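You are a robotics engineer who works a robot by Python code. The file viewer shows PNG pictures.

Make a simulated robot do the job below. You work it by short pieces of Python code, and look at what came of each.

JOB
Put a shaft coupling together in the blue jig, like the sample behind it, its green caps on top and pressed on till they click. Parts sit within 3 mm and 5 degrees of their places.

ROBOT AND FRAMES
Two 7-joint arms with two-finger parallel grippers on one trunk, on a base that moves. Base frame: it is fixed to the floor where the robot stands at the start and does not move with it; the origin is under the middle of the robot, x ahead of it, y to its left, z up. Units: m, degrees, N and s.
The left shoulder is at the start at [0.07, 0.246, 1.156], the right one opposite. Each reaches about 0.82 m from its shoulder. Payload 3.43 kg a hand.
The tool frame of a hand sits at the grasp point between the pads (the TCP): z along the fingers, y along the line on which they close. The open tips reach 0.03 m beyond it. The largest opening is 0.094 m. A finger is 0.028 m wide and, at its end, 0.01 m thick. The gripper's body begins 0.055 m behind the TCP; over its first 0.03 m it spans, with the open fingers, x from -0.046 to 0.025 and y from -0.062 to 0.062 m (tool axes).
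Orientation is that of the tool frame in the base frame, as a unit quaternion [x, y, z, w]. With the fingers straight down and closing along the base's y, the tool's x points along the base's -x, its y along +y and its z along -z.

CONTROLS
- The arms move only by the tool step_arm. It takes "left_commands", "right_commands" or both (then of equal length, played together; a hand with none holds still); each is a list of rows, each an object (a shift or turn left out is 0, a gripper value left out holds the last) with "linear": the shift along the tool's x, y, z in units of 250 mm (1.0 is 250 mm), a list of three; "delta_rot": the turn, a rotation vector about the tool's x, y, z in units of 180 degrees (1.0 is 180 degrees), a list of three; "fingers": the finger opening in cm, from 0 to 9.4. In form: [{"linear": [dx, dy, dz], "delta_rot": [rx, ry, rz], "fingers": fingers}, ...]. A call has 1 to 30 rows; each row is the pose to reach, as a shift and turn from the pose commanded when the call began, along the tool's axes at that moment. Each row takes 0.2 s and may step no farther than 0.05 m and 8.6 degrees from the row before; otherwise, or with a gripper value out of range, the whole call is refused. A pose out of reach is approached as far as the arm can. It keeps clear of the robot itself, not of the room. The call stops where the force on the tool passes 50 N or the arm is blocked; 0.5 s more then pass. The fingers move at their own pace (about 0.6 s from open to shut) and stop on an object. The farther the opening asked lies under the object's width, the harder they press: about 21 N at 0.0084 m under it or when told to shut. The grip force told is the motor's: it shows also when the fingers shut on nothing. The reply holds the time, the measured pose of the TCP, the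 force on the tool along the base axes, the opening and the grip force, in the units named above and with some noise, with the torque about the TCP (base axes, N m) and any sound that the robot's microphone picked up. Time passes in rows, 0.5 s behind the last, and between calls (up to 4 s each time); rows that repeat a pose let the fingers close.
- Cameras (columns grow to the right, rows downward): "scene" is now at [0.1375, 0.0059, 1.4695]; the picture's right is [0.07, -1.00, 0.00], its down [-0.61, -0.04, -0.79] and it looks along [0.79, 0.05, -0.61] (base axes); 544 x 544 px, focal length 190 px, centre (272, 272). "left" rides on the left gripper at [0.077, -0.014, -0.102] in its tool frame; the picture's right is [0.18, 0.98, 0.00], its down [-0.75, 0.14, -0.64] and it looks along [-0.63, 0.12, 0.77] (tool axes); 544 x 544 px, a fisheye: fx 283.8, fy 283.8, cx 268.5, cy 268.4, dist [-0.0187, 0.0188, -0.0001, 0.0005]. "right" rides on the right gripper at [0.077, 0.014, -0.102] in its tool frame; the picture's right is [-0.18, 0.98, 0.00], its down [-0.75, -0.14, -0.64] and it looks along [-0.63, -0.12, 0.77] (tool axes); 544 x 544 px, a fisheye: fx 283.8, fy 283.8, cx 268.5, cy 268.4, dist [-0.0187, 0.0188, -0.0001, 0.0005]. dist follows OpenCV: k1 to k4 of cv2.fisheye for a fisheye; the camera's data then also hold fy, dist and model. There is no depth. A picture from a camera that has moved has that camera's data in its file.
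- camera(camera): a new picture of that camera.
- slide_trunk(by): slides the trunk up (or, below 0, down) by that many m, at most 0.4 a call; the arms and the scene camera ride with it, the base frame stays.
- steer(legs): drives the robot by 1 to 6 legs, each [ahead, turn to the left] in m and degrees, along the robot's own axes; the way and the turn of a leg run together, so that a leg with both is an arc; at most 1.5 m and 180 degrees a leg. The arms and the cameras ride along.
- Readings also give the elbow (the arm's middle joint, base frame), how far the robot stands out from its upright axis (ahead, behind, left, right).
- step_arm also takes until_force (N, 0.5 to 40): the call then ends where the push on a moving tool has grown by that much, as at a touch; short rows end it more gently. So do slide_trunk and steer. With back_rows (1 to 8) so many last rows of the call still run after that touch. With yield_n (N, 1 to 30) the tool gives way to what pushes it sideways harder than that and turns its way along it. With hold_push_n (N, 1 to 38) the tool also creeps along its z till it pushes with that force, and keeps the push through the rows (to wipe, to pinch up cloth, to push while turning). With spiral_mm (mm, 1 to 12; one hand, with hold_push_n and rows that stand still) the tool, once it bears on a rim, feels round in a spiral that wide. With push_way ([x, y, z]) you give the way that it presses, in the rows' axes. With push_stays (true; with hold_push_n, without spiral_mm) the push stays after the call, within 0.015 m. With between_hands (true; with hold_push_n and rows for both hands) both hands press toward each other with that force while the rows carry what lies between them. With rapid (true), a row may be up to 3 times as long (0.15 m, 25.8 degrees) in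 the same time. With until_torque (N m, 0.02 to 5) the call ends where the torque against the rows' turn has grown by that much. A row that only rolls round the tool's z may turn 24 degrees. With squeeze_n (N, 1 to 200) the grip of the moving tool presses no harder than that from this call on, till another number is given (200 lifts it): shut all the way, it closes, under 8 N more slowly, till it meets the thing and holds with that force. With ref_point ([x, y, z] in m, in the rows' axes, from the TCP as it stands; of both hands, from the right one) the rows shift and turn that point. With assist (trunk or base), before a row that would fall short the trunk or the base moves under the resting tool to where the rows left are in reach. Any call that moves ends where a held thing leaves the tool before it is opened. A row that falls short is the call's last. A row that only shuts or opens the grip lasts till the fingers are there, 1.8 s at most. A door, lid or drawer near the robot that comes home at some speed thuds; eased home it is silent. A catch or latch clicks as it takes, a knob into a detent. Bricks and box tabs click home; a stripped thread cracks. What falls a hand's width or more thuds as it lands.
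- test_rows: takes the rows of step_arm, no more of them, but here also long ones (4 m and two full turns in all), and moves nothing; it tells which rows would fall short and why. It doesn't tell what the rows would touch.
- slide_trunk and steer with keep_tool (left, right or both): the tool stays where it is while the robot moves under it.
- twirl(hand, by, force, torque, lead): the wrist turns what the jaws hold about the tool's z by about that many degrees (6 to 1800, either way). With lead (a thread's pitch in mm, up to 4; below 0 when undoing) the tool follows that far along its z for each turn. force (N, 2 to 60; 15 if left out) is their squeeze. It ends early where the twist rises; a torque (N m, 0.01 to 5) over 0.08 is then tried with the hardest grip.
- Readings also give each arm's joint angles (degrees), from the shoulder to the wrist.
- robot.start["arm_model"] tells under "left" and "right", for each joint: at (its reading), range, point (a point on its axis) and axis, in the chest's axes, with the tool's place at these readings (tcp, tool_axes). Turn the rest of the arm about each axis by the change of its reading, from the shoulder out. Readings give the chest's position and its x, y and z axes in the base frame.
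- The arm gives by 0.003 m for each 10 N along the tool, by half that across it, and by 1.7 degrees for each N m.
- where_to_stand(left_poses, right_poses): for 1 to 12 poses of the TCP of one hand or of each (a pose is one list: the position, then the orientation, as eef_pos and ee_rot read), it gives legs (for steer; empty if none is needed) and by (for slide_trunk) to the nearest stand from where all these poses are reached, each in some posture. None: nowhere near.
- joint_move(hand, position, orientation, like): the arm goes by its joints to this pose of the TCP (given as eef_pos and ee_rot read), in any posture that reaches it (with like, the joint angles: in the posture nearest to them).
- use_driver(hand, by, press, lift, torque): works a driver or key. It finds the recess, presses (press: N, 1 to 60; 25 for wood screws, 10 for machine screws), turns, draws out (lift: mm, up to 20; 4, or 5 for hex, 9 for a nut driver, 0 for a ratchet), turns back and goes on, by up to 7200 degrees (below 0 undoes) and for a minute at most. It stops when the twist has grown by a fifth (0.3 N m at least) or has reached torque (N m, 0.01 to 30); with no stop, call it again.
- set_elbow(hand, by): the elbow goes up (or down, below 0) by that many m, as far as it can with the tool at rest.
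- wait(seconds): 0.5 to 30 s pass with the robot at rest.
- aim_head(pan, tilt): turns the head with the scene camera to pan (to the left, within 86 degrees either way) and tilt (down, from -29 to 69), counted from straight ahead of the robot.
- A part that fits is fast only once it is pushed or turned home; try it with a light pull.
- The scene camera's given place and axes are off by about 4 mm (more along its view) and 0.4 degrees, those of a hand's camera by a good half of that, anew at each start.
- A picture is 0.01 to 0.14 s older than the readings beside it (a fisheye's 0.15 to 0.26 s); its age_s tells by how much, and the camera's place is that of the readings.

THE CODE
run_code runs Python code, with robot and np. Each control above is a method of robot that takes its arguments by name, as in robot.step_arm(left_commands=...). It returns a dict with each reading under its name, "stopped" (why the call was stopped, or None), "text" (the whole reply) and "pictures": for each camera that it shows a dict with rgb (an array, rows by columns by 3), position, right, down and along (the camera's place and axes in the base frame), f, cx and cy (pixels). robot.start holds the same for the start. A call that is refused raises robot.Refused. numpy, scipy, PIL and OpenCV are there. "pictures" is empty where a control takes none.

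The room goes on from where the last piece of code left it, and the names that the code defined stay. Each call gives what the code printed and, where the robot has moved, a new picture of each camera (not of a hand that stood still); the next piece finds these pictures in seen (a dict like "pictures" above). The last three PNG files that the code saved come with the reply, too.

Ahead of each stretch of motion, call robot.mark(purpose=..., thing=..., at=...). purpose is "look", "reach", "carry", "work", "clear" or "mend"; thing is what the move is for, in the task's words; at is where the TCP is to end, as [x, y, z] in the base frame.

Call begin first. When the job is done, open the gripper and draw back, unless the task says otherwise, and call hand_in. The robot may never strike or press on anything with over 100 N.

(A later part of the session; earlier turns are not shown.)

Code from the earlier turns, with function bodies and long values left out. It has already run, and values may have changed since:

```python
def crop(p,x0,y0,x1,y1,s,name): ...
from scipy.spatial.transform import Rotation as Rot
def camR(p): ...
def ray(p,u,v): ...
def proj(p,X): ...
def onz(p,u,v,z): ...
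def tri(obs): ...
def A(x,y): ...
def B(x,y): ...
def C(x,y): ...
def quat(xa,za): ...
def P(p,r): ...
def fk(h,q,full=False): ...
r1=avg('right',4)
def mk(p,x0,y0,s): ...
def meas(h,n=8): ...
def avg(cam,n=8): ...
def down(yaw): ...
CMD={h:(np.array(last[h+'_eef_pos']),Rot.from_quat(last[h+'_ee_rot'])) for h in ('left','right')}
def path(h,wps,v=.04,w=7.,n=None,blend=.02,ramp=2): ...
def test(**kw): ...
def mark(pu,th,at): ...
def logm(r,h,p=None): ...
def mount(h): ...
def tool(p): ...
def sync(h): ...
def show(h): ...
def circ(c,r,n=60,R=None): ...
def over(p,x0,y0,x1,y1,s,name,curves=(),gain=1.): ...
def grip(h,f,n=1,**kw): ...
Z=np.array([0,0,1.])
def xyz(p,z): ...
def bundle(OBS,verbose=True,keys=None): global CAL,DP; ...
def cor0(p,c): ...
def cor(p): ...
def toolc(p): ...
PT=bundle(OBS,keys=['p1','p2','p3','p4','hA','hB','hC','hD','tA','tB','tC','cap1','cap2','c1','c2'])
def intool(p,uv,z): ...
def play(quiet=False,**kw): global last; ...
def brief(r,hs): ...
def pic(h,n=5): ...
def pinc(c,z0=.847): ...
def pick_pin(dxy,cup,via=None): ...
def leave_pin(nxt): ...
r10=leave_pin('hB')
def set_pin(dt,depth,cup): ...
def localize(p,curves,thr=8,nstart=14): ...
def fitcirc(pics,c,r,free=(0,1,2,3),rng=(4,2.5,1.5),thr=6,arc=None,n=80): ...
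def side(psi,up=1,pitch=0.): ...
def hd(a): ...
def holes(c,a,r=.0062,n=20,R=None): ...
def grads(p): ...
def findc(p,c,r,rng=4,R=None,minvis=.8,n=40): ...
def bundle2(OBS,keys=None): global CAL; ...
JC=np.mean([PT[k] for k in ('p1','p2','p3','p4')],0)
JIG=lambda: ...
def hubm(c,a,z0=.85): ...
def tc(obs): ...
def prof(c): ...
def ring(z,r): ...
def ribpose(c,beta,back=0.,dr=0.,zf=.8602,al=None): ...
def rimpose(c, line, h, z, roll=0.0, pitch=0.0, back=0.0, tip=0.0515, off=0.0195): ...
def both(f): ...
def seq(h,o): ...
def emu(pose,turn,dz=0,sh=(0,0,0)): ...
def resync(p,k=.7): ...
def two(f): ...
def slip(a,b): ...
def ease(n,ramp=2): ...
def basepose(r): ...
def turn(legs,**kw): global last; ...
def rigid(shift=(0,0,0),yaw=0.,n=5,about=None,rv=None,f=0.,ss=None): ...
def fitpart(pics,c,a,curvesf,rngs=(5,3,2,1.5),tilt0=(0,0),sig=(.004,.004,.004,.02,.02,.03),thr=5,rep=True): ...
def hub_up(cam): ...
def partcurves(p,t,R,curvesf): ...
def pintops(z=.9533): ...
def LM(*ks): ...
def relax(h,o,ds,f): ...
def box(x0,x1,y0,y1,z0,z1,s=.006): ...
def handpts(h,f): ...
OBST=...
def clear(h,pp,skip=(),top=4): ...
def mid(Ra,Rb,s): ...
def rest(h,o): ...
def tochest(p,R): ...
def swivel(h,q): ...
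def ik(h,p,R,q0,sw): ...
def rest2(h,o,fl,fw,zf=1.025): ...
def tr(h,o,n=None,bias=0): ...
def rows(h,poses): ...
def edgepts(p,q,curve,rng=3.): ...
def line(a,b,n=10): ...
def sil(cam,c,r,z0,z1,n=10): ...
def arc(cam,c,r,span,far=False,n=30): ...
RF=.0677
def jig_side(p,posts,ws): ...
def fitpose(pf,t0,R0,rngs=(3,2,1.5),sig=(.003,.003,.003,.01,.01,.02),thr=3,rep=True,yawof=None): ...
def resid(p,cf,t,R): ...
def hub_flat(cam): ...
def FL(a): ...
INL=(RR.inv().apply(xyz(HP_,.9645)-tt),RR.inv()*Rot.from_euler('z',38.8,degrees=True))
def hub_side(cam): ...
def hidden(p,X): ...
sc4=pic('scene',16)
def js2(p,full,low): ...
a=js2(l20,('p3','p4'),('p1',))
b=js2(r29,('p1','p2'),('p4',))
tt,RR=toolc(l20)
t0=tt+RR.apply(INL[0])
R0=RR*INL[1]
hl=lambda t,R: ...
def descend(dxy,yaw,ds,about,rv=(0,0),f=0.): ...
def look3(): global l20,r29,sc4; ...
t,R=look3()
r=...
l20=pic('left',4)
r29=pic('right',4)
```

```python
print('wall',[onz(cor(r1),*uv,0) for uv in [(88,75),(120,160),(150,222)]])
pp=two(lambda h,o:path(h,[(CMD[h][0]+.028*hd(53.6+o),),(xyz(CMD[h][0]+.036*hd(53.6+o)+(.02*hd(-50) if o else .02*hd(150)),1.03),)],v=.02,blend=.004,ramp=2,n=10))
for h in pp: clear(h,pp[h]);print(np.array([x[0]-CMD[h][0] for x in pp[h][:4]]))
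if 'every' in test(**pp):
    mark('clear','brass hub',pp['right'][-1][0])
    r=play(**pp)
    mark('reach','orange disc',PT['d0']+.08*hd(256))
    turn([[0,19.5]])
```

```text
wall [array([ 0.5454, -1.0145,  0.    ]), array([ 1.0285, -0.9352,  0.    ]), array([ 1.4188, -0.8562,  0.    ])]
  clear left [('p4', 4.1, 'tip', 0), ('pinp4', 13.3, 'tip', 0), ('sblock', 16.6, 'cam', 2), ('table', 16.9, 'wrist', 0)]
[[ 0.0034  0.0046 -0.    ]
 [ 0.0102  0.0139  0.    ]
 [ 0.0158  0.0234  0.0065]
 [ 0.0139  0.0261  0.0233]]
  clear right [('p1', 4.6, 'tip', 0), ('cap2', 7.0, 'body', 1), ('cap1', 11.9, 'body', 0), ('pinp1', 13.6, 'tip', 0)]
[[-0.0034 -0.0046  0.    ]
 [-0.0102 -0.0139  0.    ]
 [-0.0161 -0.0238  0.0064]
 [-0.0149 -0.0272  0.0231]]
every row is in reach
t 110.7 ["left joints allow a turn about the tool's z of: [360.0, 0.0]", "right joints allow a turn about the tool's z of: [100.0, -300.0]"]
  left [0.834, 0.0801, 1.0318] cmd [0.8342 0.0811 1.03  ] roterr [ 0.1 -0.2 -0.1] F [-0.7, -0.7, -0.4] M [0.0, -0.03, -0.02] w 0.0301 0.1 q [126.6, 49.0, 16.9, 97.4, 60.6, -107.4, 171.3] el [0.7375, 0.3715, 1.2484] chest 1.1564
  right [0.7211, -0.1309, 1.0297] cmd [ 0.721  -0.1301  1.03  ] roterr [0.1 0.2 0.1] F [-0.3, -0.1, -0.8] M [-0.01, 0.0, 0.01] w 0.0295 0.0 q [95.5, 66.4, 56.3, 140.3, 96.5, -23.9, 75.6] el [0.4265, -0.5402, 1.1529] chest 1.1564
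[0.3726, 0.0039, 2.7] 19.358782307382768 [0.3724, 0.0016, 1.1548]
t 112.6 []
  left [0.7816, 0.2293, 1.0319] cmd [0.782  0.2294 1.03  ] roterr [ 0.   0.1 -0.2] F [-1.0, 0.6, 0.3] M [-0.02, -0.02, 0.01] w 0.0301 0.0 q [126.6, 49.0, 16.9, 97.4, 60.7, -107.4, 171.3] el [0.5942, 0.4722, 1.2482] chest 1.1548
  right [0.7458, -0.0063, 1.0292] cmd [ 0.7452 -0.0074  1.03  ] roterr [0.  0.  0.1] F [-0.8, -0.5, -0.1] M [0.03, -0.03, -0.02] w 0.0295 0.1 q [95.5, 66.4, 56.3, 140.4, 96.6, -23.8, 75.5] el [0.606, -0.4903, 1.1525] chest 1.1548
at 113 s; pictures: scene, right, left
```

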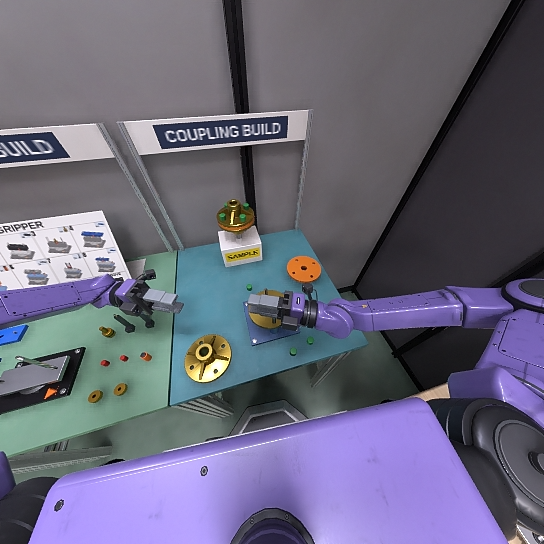

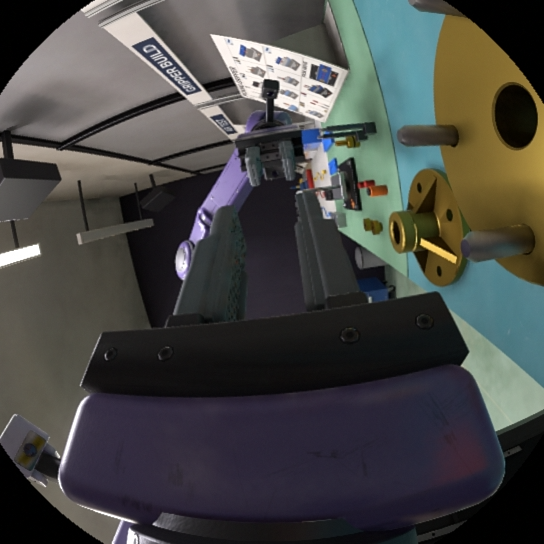

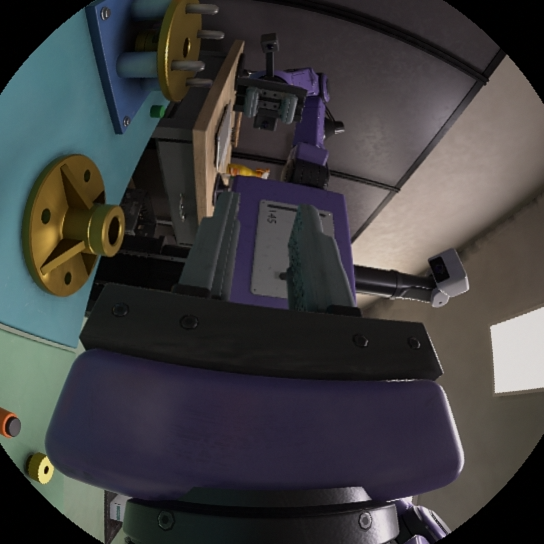

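```python
DC=np.array([.9828,-.1932,.8646]);DB=256.
def discpose(c,beta,pitch=0.,back=0.,dz=0.,f=1.8,ov=.018):
    R=side(beta-180,-1,pitch);return c+(RF+back)*hd(beta)+dz*Z-R.apply([0,f/200,.03-ov]),R,f
OBST['low']=(JC[:2],.068,.908,.919)
OBST['table']=(np.array([.6749,-.333])+50*hd(98.9)[:2],50,.8,.85)
H1=np.array([.6889,.1628,.85])
g=discpose(DC,DB,10,.032,.003)
pr=path('right',[([.88,-.25,1.0],mid(CMD['right'][1],g[1],.7),2.2),(g[0]+.05*Z+.012*hd(DB),g[1],1.8),g],v=.025,blend=.02,ramp=3,n=28)
a=ribpose(H1,74.8,.10,dr=.001);R1=quat(Z,hd(250)-.25*Z);R2=quat(hd(165),hd(250)-1.2*Z)
p0=CMD['left'][0]
pl=path('left',[(p0+[-.01,0,.02],R1,2.6),((p0+a[0])/2+[0,0,.01],R2,2.3),(*a,2.0)],v=.025,w=8.3,ramp=1,n=30)
print(max(np.degrees((x[1].inv()*y[1]).magnitude()) for x,y in zip(pl,pl[1:])))
clear('right',pr+[discpose(DC,DB,10,0,0.0005),discpose(DC,DB,0,0,.003)],skip=('disc','table'));clear('right',pr);clear('left',pl)
t=test(left=pl,right=pr+[discpose(DC,DB,10),discpose(DC,DB,0,dz=.003)])
```

```text
9.498620762967795
  clear right [('pinp1', 32.0, 'body', 0), ('pinp2', 36.9, 'tip', 8), ('pinp4', 50.9, 'tip', 2), ('low', 57.3, 'body', 3)]
  clear right [('table', 4.6, 'tip', 27), ('disc', 12.9, 'tip', 27), ('pinp1', 32.0, 'body', 0), ('pinp2', 36.9, 'tip', 8)]
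  clear left [('blk2', 44.9, 'wrist', 0), ('blk1', 47.0, 'body', 3), ('hub1', 65.6, 'tip', 29), ('hub1r', 89.0, 'tip', 29)]
every row is in reach
at 113 s; pictures: scene
```

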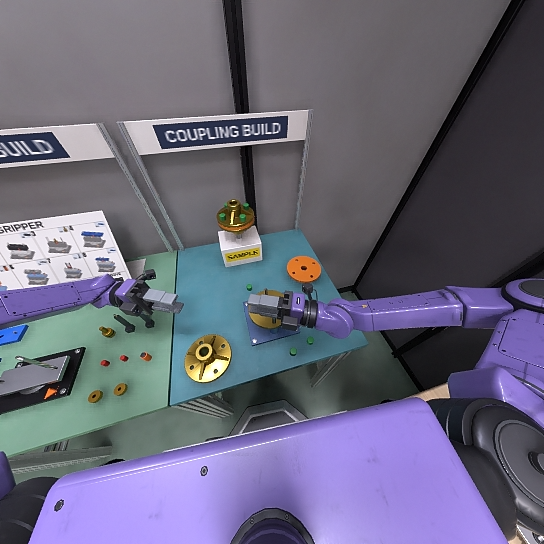

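```python
pl=path('left',[(p0+[-.01,0,.02],R1,2.6),((p0+a[0])/2+[0,0,.01],R2,2.3),(*a,2.0)],v=.025,w=8.3,ramp=1,n=35)
r=play(left=pl[:30],right=pr);PLREST=pl[30:]
r30=pic('right',6)
def discm(c): return [circ(c,RF,150),circ(c+.0107*Z,RF,150)]
E0=np.array([.6749,-.333,.8497])
over(r30,130,20,410,330,3.6,'a.png',discm(DC)+[line(E0,E0+.55*hd(8.7),100),circ(xyz(DC,.85),.04)],gain=1.5)
```

```text
t 119.0 ["left joints allow a turn about the tool's z of: [180.0, -260.0]", "right joints allow a turn about the tool's z of: [10.0, -350.0]"]
  left [0.7238, 0.2306, 1.0038] cmd [0.7226 0.2322 1.0023] roterr [ 0.3 -0.   0.1] F [-0.7, 0.0, 0.4] M [0.03, 0.0, 0.0] w 0.0211 0.0 q [135.5, 70.1, 45.1, 126.3, -28.9, -89.1, -3.2] el [0.5134, 0.5193, 1.2245] chest 1.1552
  right [0.956, -0.2983, 0.8773] cmd [ 0.9562 -0.2999  0.8785] roterr [ 0.1 -0.2  0.1] F [0.1, 0.0, 0.8] M [0.04, 0.01, -0.02] w 0.0172 0.1 q [89.9, 50.6, 36.3, 59.5, 61.6, -89.5, 163.0] el [0.6608, -0.4455, 1.1307] chest 1.1552
at 119 s; pictures: scene, right, left, a.png
```

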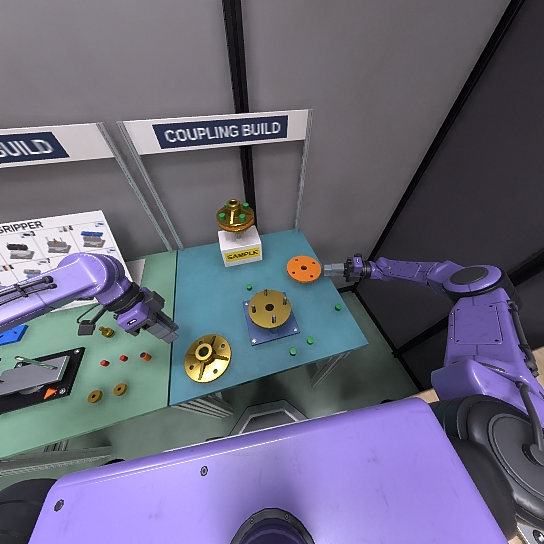

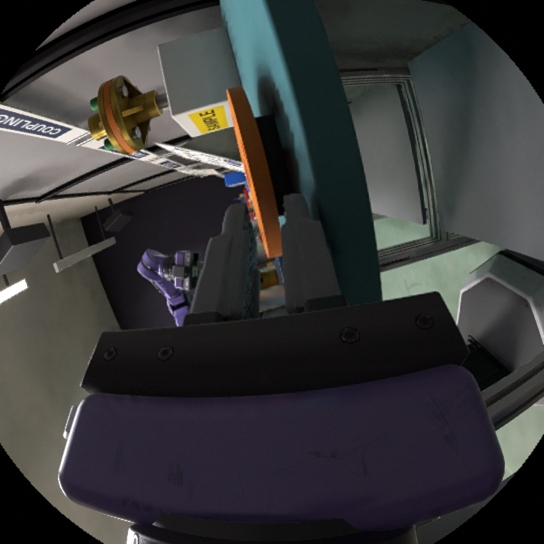

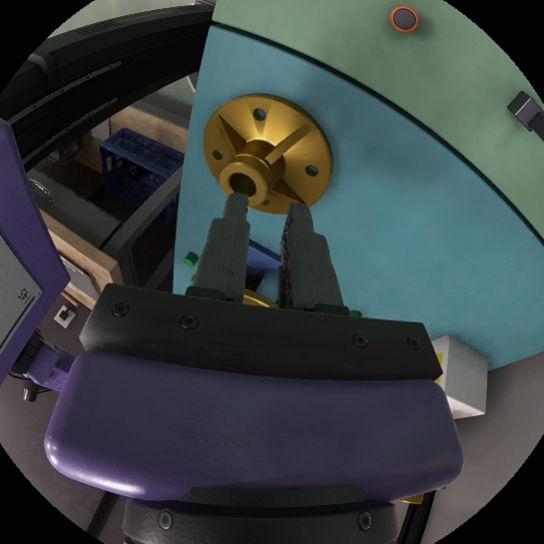

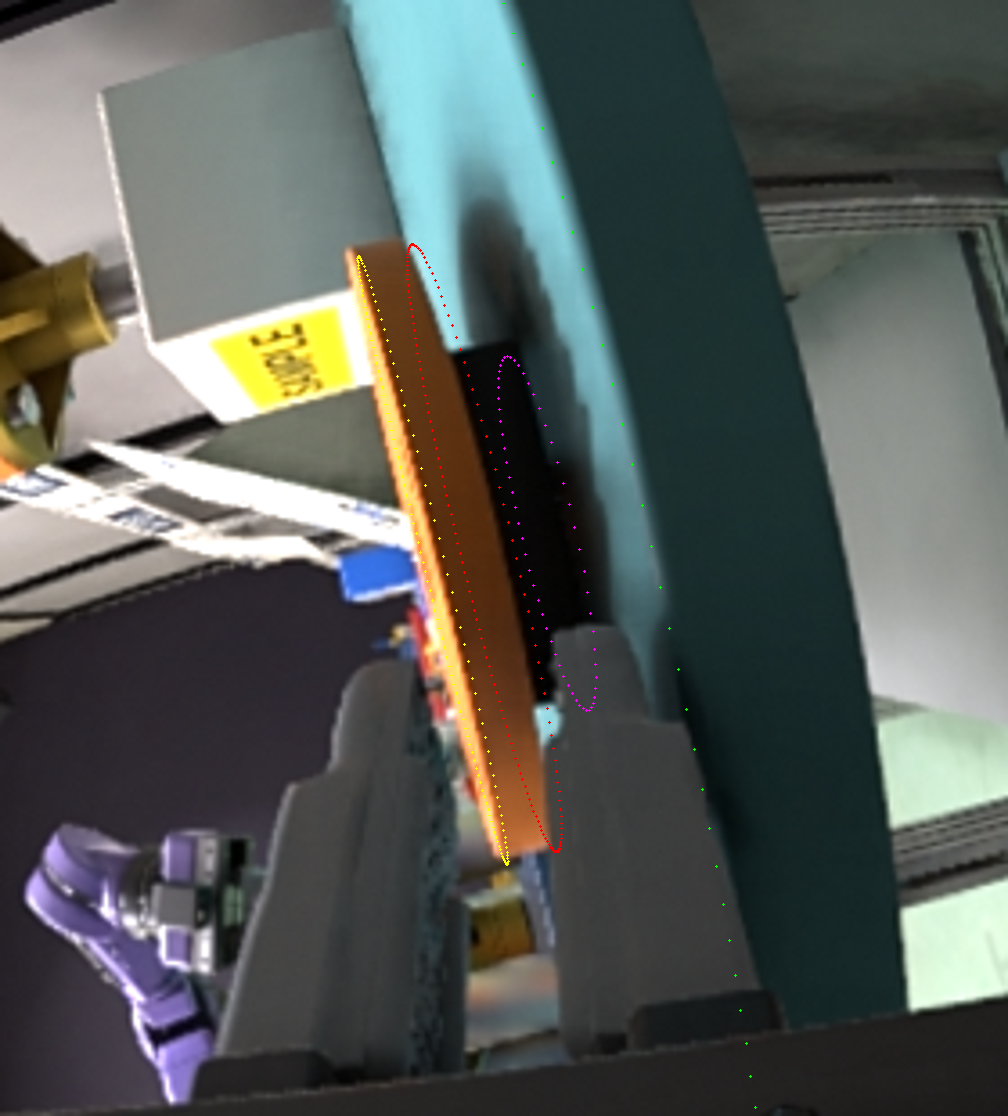

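```python
TD=.0107
def disc_side(cam):
    o=np.zeros(3);cs=sil(cam,o,RF,.002,TD-.002,14)+[arc(cam,o,RF,60),arc(cam,TD*Z,RF,60)]
    return [(c,np.ones(len(c),bool)) for c in cs]
cs=[DC+c for c,_ in disc_side(r30['position']-DC)]
t,R=localize(r30,cs[:3]+[arc(r30['position'],DC+TD*Z,RF,90,far=True)],thr=4,nstart=25);print(np.round((t-CMD['right'][0])*1e3,1),(R*CMD['right'][1].inv()).as_rotvec(degrees=True))
W_=mk(r30,130,20,3.6)
for xy in [(560,170),(610,350),(655,545)]:
    o,d=ray(cor(r30),*W_(*xy)[1:]);n=hd(98.7);print('edge',o+d*((E0-o)@n)/(d@n))
for uv in [(40,0),(20,130),(30,155),(75,245),(130,325)]: print((onz(cor(r10),*uv,.8497)-E0)@hd(98.7),end=' ')
fing=lambda t,R,w:[t+R.apply(np.array([[.014,s*w/2,z] for s in (1,-1) for z in np.linspace(.003,.03,8)]+[[.014,w/2+.01,z] for z in np.linspace(.003,.03,8)]+[[.015,w/2+.015,z] for z in np.linspace(-.03,.003,8)]))]
over(r30,200,75,350,275,5.5,'a.png',discm(DC)+[line(E0,E0+.55*hd(8.7),200),circ(xyz(DC,.85),.041)]+fing(t,R,.0172),gain=1.6)
```

```text
loc n 62 rms 0.31 d [ 2.1  0.6  1.4 -0.7 -0.2  0.7]
[-1.2  1.8 -2.6] [ 0.0048 -0.1759  0.077 ]
edge [ 1.0395 -0.2772  0.8473]
edge [ 1.0129 -0.2813  0.8472]
edge [ 0.9864 -0.2853  0.8476]
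0.07120242978306554 0.004953156136842938 0.003986069373126398 0.0013211435675090227 0.001986791262712478
at 119 s; pictures: a.png
```

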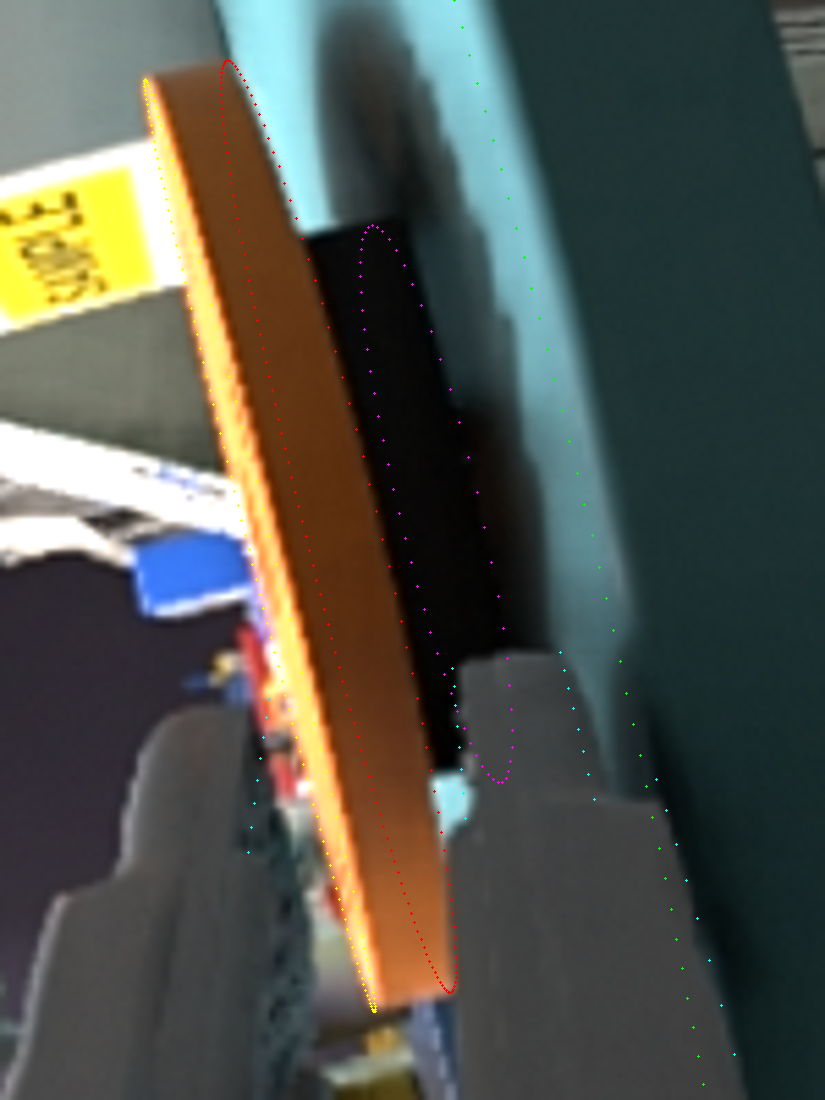

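```python
resync(r30);OV=.020
mark('reach','orange disc',discpose(DC,DB,0,0,.0015,1.45,OV)[0])
pr=[discpose(DC,DB,10,b,-.0002,1.8,OV) for b in (.030,.023,.016,.009,.004,0)]+[discpose(DC,DB,5,0,.0007,1.8,OV),discpose(DC,DB,0,0,.0015,1.45,OV)]
r=play(right=pr,left=PLREST,until_force=6)
if not r['stopped']:
    r=play(right=[(*CMD['right'],0.)])
r31=pic('right',4)
over(r31,130,20,410,330,3.6,'a.png',discm(DC),gain=1.5)
```

```text
t 121.3 ["left joints allow a turn about the tool's z of: [150.0, -260.0]", "right joints allow a turn about the tool's z of: [10.0, -340.0]"]
  left [0.7076, 0.232, 0.9927] cmd [0.708  0.2329 0.9906] roterr [ 0.2  0.2 -0.1] F [0.0, 0.1, -0.7] M [-0.03, 0.01, 0.01] w 0.0211 0.0 q [132.5, 75.7, 50.1, 135.8, -43.6, -89.7, -27.4] el [0.4996, 0.5291, 1.2012] chest 1.1563
  right [0.9656, -0.2712, 0.8756] cmd [ 0.964  -0.2686  0.8733] roterr [-0.3  0.2  0.2] F [-0.3, -0.3, -0.7] M [0.03, 0.01, 0.01] w 0.0151 0.3 q [80.4, 46.3, 44.4, 53.3, 70.3, -96.5, 164.0] el [0.6716, -0.4262, 1.0993] chest 1.1563
t 122.0 ['left_mean force: [-0.24, -0.07, -0.29]', 'right_mean force: [-0.03, -0.26, -0.03]', "right joints allow a turn about the tool's z of: [10.0, -340.0]"]
  right [0.9653, -0.2712, 0.8751] cmd [ 0.964  -0.2686  0.8733] roterr [0.  0.2 0.2] F [1.0, 0.4, 0.8] M [-0.14, 0.01, -0.01] w 0.0095 21.4 q [80.0, 46.1, 44.6, 52.9, 70.7, -96.9, 164.3] el [0.6746, -0.4261, 1.0974] chest 1.1563
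at 122 s; pictures: scene, right, left, a.png
```

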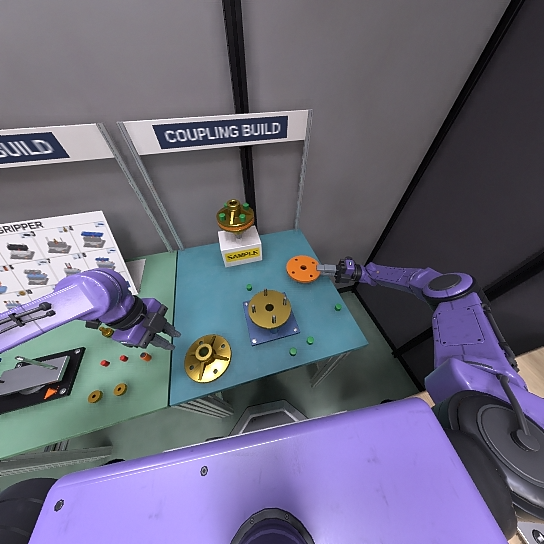

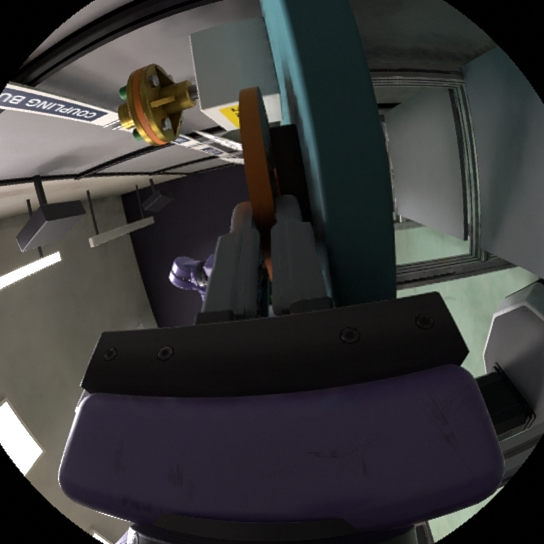

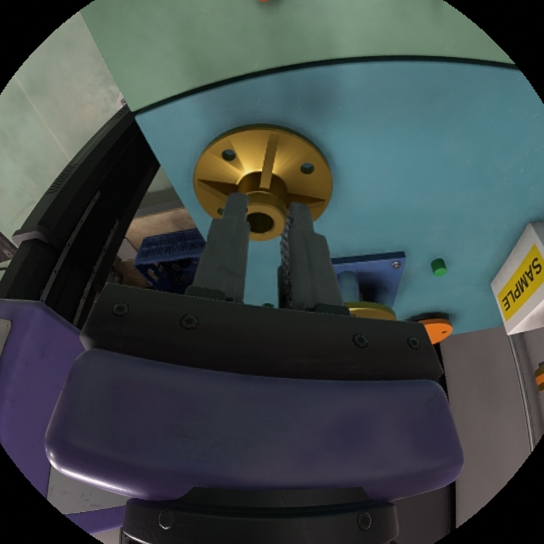

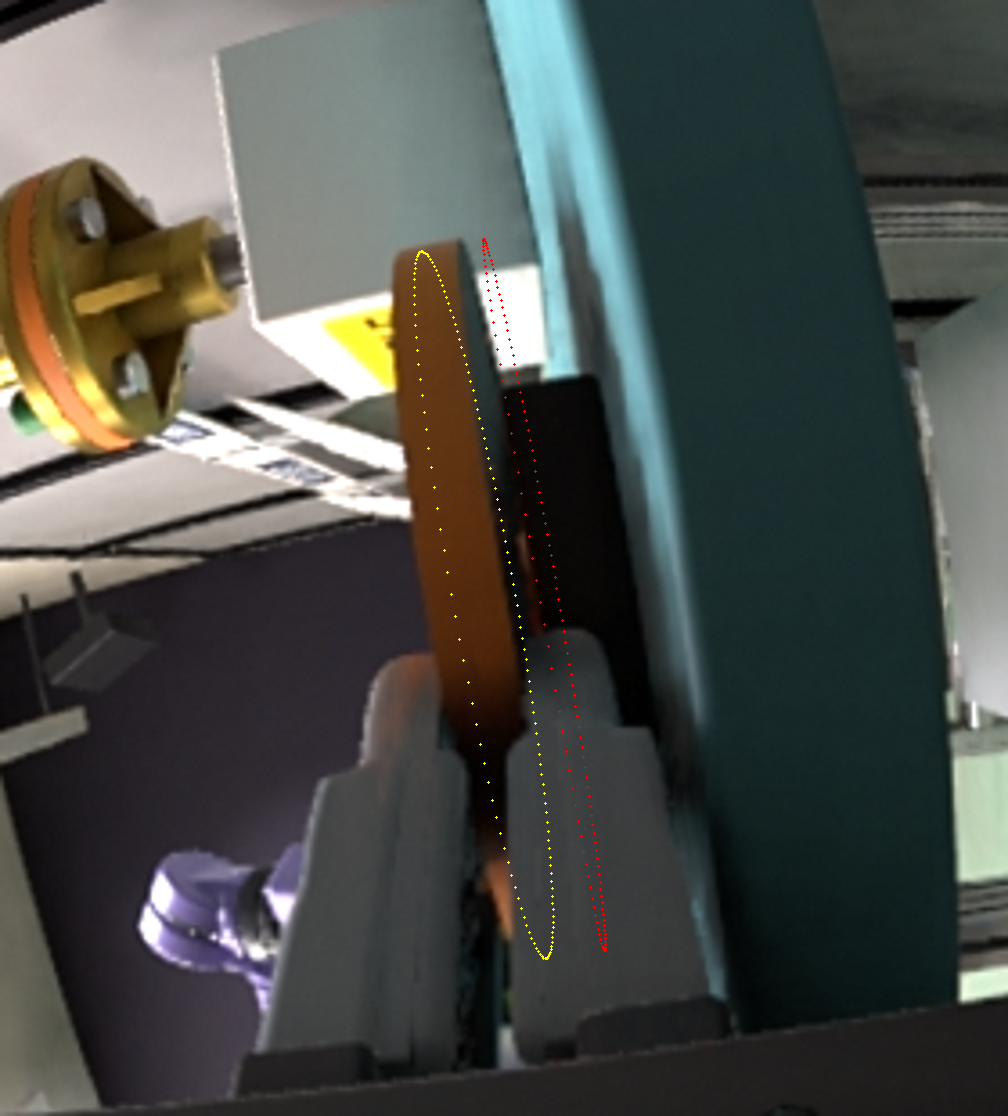

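```python
TD=.010
def disc_top(cam):
    cs=holes(TD*Z,0,n=20)+[circ(TD*Z,.0127,30),arc(cam,TD*Z,RF,75,far=True,n=40)]
    return [(c,np.ones(len(c),bool)) for c in cs]
tt,RR=tool(r31);t,R=fitpose([(r31,disc_side)],tt+RR.apply([0,.006,.0777]),Rot.from_euler('z',23.5,degrees=True),rngs=(5,3,2,1.5),sig=(.003,.003,.003,.04,.04,.001));print(RR.inv().apply(t-tt))
g=discpose(xyz(JC,.966),241.1,0,0,0,1.,OV)
mark('carry','orange disc',xyz(g[0],.936))
p0=CMD['right'][0]
pr=path('right',[(xyz(p0+[-.015,0,0],.985),mid(CMD['right'][1],g[1],.15)),(g[0]+.012*Z,g[1]),(g[0],)],v=.022,blend=.015,ramp=3)
clear('right',[(p,R_,1.) for p,R_,f in pr],skip=('disc',))
if 'every' in test(right=pr+[(xyz(g[0],.93),g[1],0.)]):
    r=play(right=pr)
    r32=pic('right',6);sc5=pic('scene',16);l21=pic('left',6)
    tt,RR=tool(r32);t0=tt+RR.apply([0,.006,.0777]);R0=Rot.from_euler('z',8.6,degrees=True)
    over(r32,190,30,480,320,3.8,'a.png',discm(t0)+pintops(.954)+[circ(xyz(JC,.9187),RF,150)],gain=1.5)
    over(sc5,230,265,320,355,10,'b.png',partcurves(sc5,t0,R0,disc_top))
```

```text
['r'] part [ 0.9836 -0.1941  0.8683] dJC [ 186.7 -160.2] tilt [-0.3  -0.04] yaw 23.5 med 0.09 53
[0.0003 0.0052 0.0786]
  clear right [('table', 6.1, 'fin', 0), ('pinp2', 13.0, 'tip', 20), ('pinp1', 25.5, 'tip', 20), ('low', 32.7, 'fin', 20)]
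every row is in reach
t 126.7 ["right joints allow a turn about the tool's z of: [80.0, -260.0]"]
  right [0.7607, -0.1031, 0.972] cmd [ 0.7593 -0.102   0.971 ] roterr [-0.2  0.   0.1] F [-0.1, 0.4, -2.1] M [-0.1, 0.06, 0.02] w 0.0094 21.0 q [104.6, 81.5, 33.4, 137.6, 76.9, -33.5, 89.2] el [0.5306, -0.5218, 1.1459] chest 1.1563
at 127 s; pictures: scene, right, a.png, b.png
```

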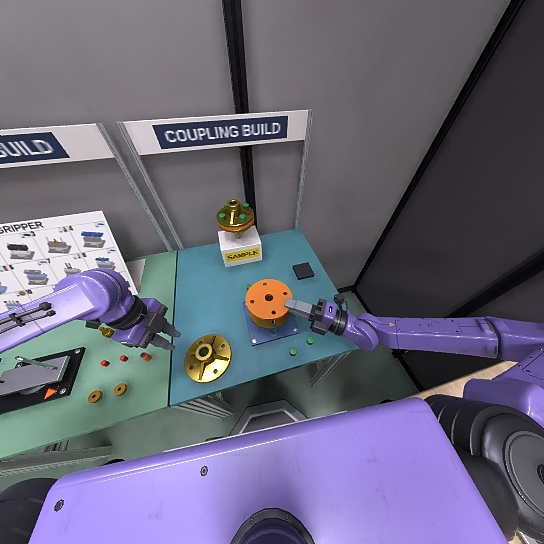

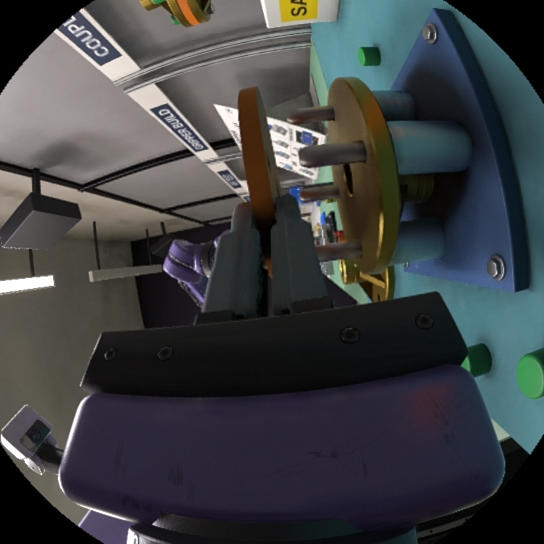

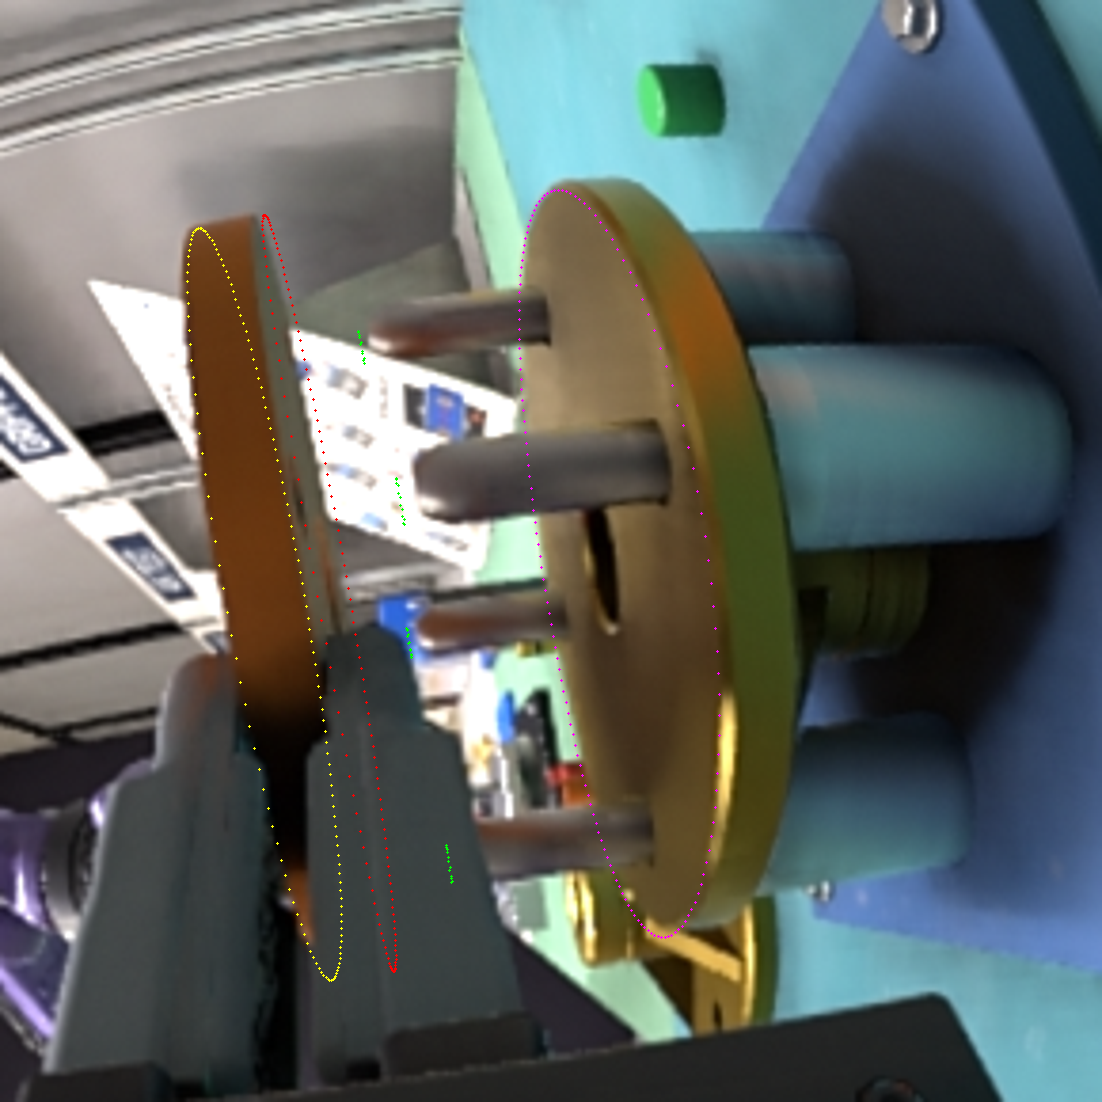

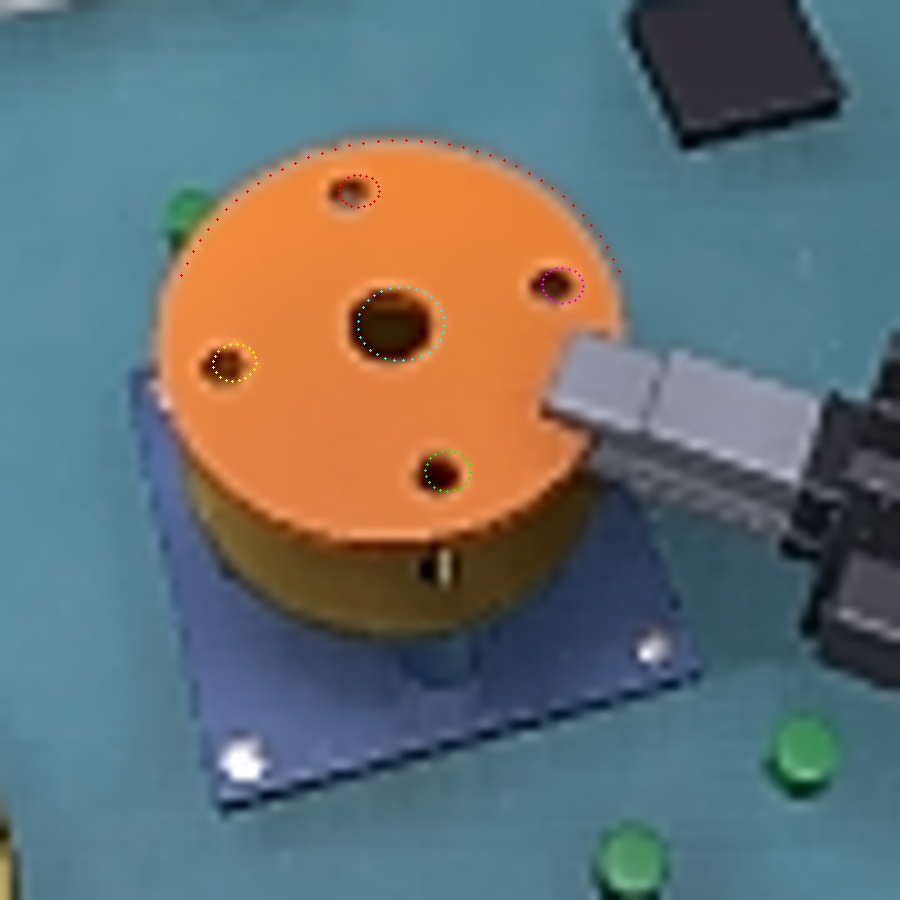

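```python
def low_side(cam):
    o=np.zeros(3);cs=sil(cam,o,RF,-.008,-.002,14)+[arc(cam,o-.0003*Z,RF-.0005,70,far=True),arc(cam,-.0095*Z,RF,55),circ(o,.013,30)]
    return [(c,np.ones(len(c),bool)) for c in cs]
def meas_disc(p,sc):
    cam=p['position'];cs=sil(cam,PT['p2'],.0145,.866,.902,14)+sil(cam,PT['p1'],.0145,.866,.895,12)+sil(cam,PT['p3'],.0145,.866,.887,10)[:1]+[circ(PT[k],.0066,28) for k in ('w1','w4')]+[xyz(JC,.9187)+c for c,_ in low_side(cam-JC)][2:4]
    tt,RR=localize(p,cs,thr=3);print('tool',tt,tt-CMD['right'][0])
    tl,Rl=fitpose([(p,low_side)],xyz(JC,.9187),Rot.identity(),sig=(.001,.001,.001,.001,.001,.001))
    t,R=fitpose([(p,disc_side)],tt+RR.apply([.0003,.0052,.0783]),Rot.from_euler('z',8.6,degrees=True),sig=(.002,.002,.002,.01,.01,.001));print(RR.inv().apply(t-tt))
    localize(sc,LM('w1','w2')+[circ(PT[k],.0098) for k in ('cap1',)]+holes(xyz(H1,.8602),29.8)+[arc(sc['position'],xyz(JC,.9095),RF,55)])
    ts,Rs=fitpose([(sc,disc_top)],t,R,sig=(.003,.003,.0001,.001,.001,.03),rngs=(3,2,1.5,1.5))
    pn=[np.concatenate(sum([sil(cam,PT[k],.0055,.92,.95) for k in ('p1','p2','p3','p4')],[]))]
    over(p,220,60,480,290,4.4,'a.png',cs+pn+partcurves(p,t,R,disc_side)+[np.concatenate([t+Rs.apply(x) for x in holes([0,0,0],0)])],gain=1.5)
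    over(sc,230,265,320,355,10,'b.png',partcurves(sc,ts,Rs,disc_top)+LM('w1','w2')+[arc(sc['position'],xyz(JC,.9095),RF,55)]);return t,R
t,R=meas_disc(r32,sc5)
```

```text
loc n 134 rms 0.51 d [-0.2  1.1  2.4  0.5  1.2  0.3]
tool [ 0.7594 -0.1021  0.9726] [ 0.0001 -0.0001  0.0016]
   ['r'] part [ 0.7962 -0.0338  0.9188] dJC [-0.6  0.2] tilt [0.01 0.01] yaw 0.0 med 0.22 96
   ['r'] part [ 0.7979 -0.033   0.9678] dJC [1. 1.] tilt [-0.03 -0.2 ] yaw 8.6 med 0.09 52
[0.0003 0.0045 0.0792]
  loc n 213 rms 0.5 d [-0.2  0.3 -0.2 -0.5 -0.3  2.1]
   ['s'] part [ 0.7964 -0.0321  0.9678] dJC [-0.5  1.8] tilt [-0.03 -0.2 ] yaw 8.94 med 0.15 156
at 127 s; pictures: a.png, b.png
```

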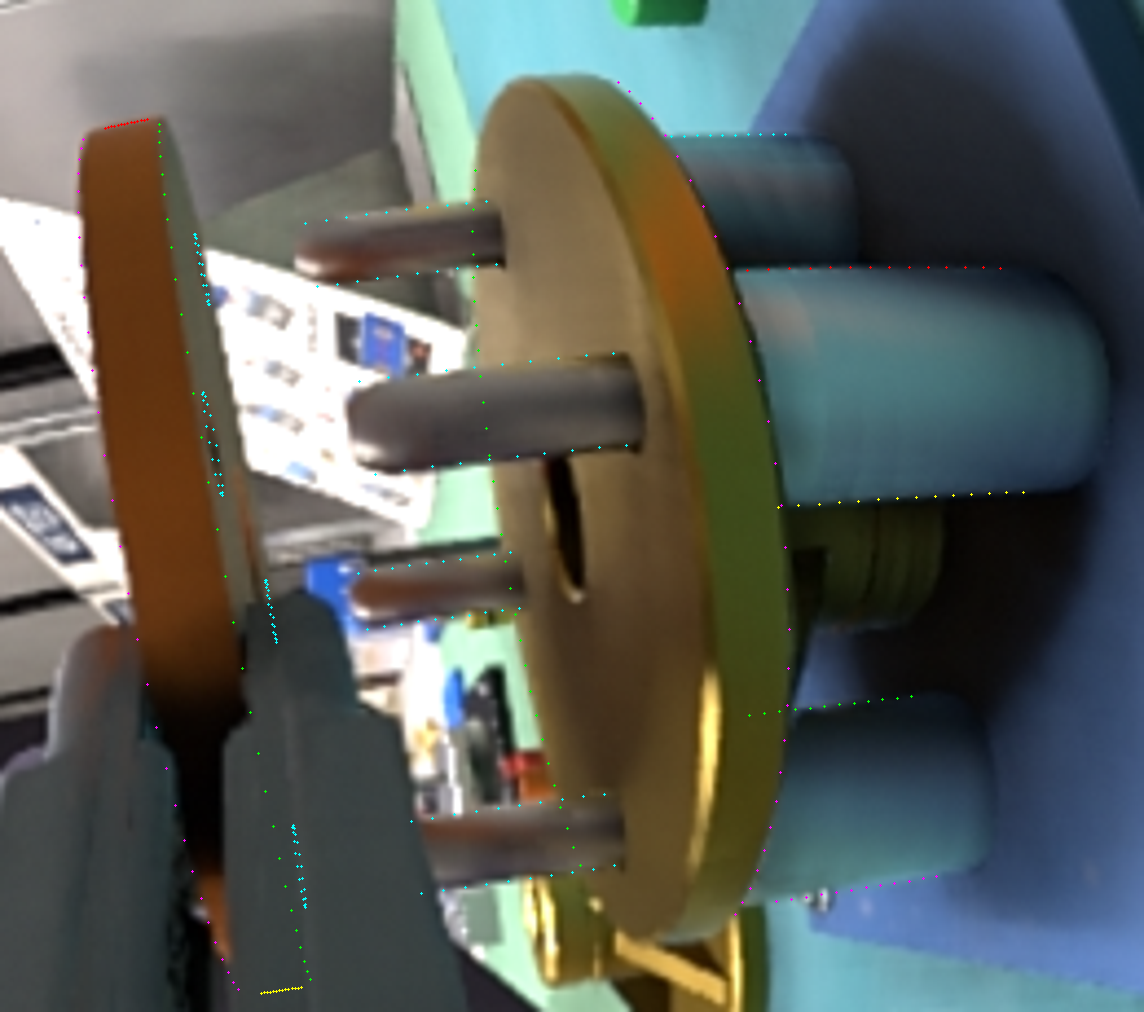

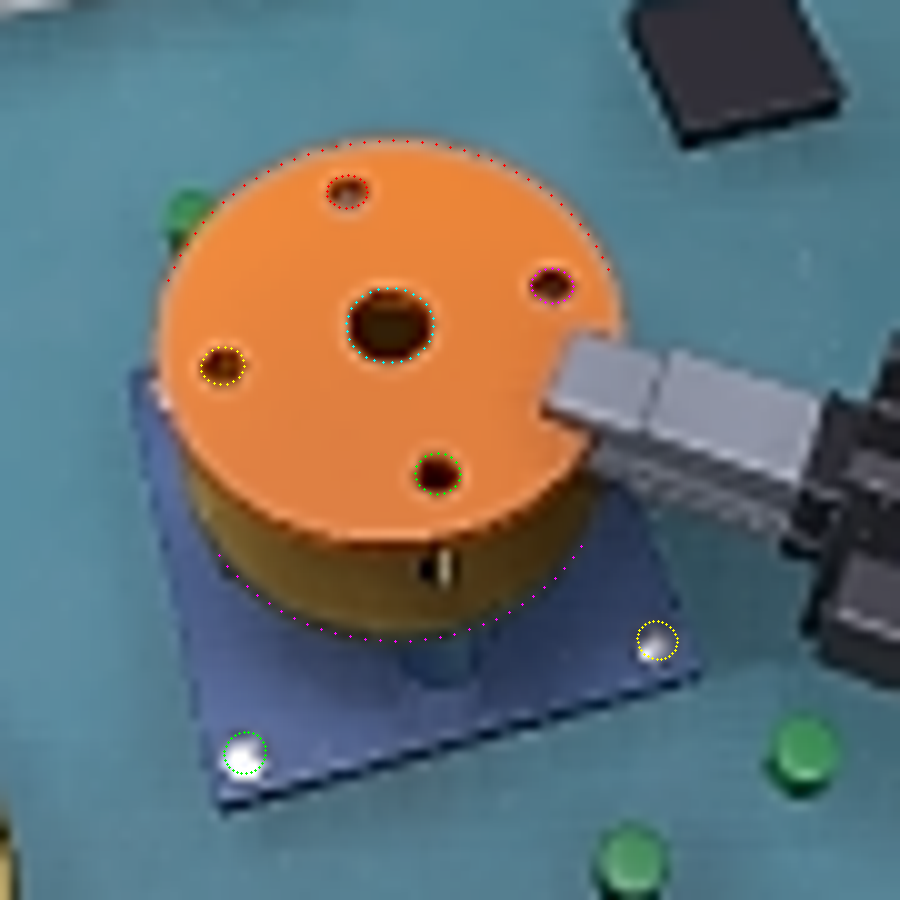

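```python
pp=descend([-.0013,-.0010],-.2,(.002,.006,.010,.013,.016,.019,.022,.026,.031,.035,.0365),t)
r=play(right=pp['right'],until_force=3.5)
r33=pic('right',5);sc6=pic('scene',8)
over(r33,200,60,460,290,4.4,'a.png',gain=1.5);over(sc6,230,265,320,355,8,'b.png')
```

```text
t 129.2 ["right joints allow a turn about the tool's z of: [80.0, -260.0]"]
  right [0.7596, -0.1047, 0.9365] cmd [ 0.7578 -0.1028  0.9345] roterr [-0.2  0.   0.3] F [1.4, -0.1, -0.7] M [-0.1, 0.06, 0.0] w 0.0094 21.1 q [97.7, 75.1, 33.8, 132.6, 81.7, -42.2, 87.0] el [0.5596, -0.5096, 1.144] chest 1.1563
at 129 s; pictures: scene, right, a.png, b.png
```

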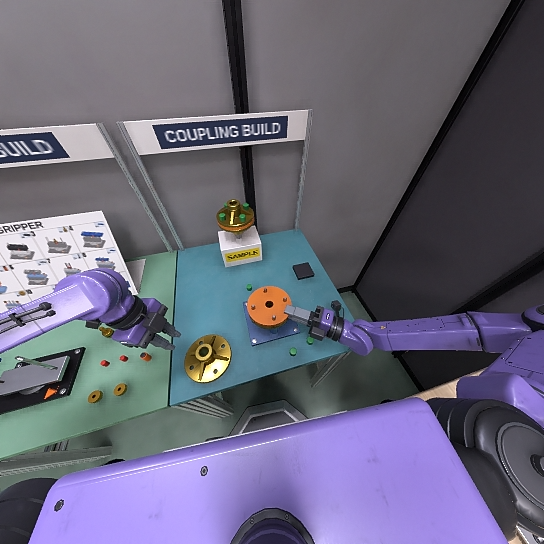

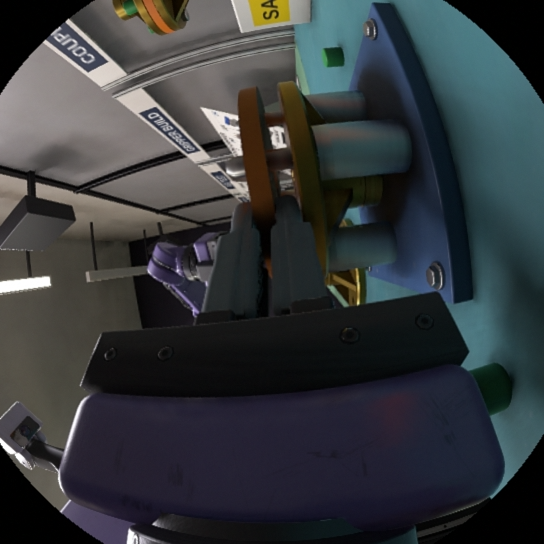

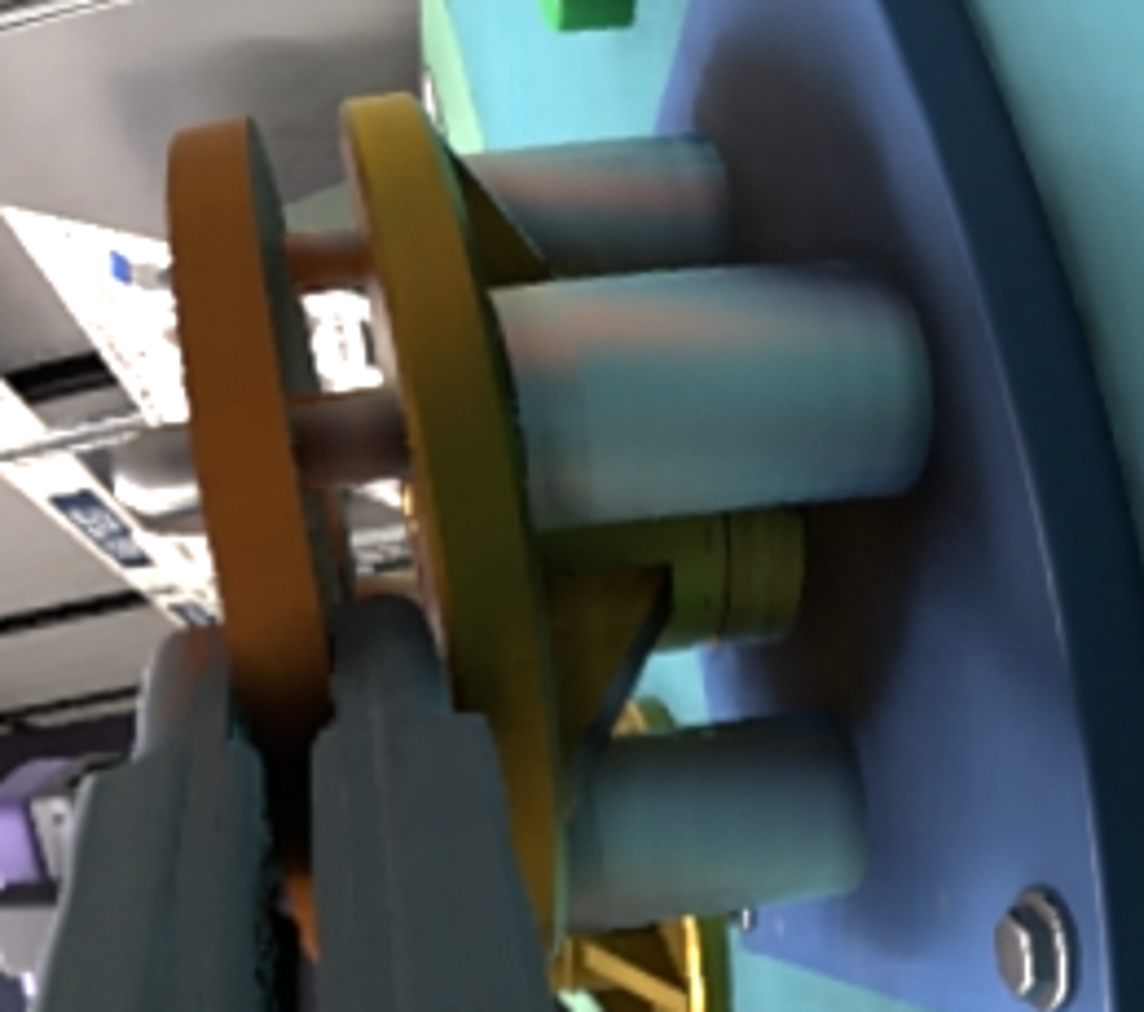

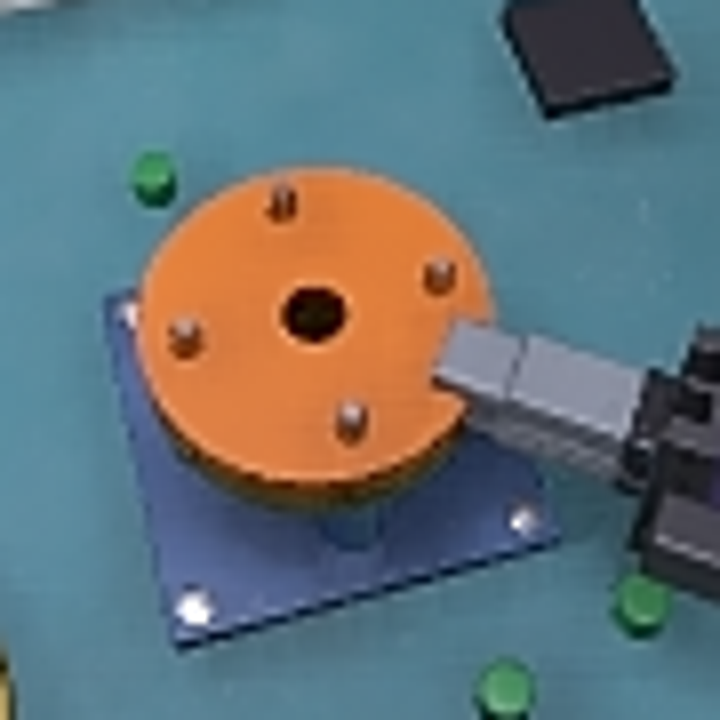

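```python
p0,R0=CMD['right'];e=hd(241.1)
mark('clear','orange disc',p0+.035*e)
r=play(right=[(p0,R0,1.35)]+[(p0+d*e+.0005*Z,R0,1.35) for d in (.003,.009,.017,.026,.033,.036)])
r34=pic('right',5);sc7=pic('scene',8)
over(r34,200,60,460,290,4.4,'a.png',gain=1.5);over(sc7,230,265,320,355,8,'b.png')
```

```text
t 131.3 ["right joints allow a turn about the tool's z of: [70.0, -270.0]"]
  right [0.7432, -0.1351, 0.9384] cmd [ 0.7404 -0.1344  0.935 ] roterr [-0.2  0.   0.3] F [-0.1, 0.9, 0.0] M [-0.02, 0.03, 0.0] w 0.0134 0.1 q [104.5, 86.9, 26.8, 134.3, 62.5, -38.4, 99.3] el [0.5004, -0.5304, 1.1364] chest 1.1563
at 131 s; pictures: scene, right, a.png, b.png
```

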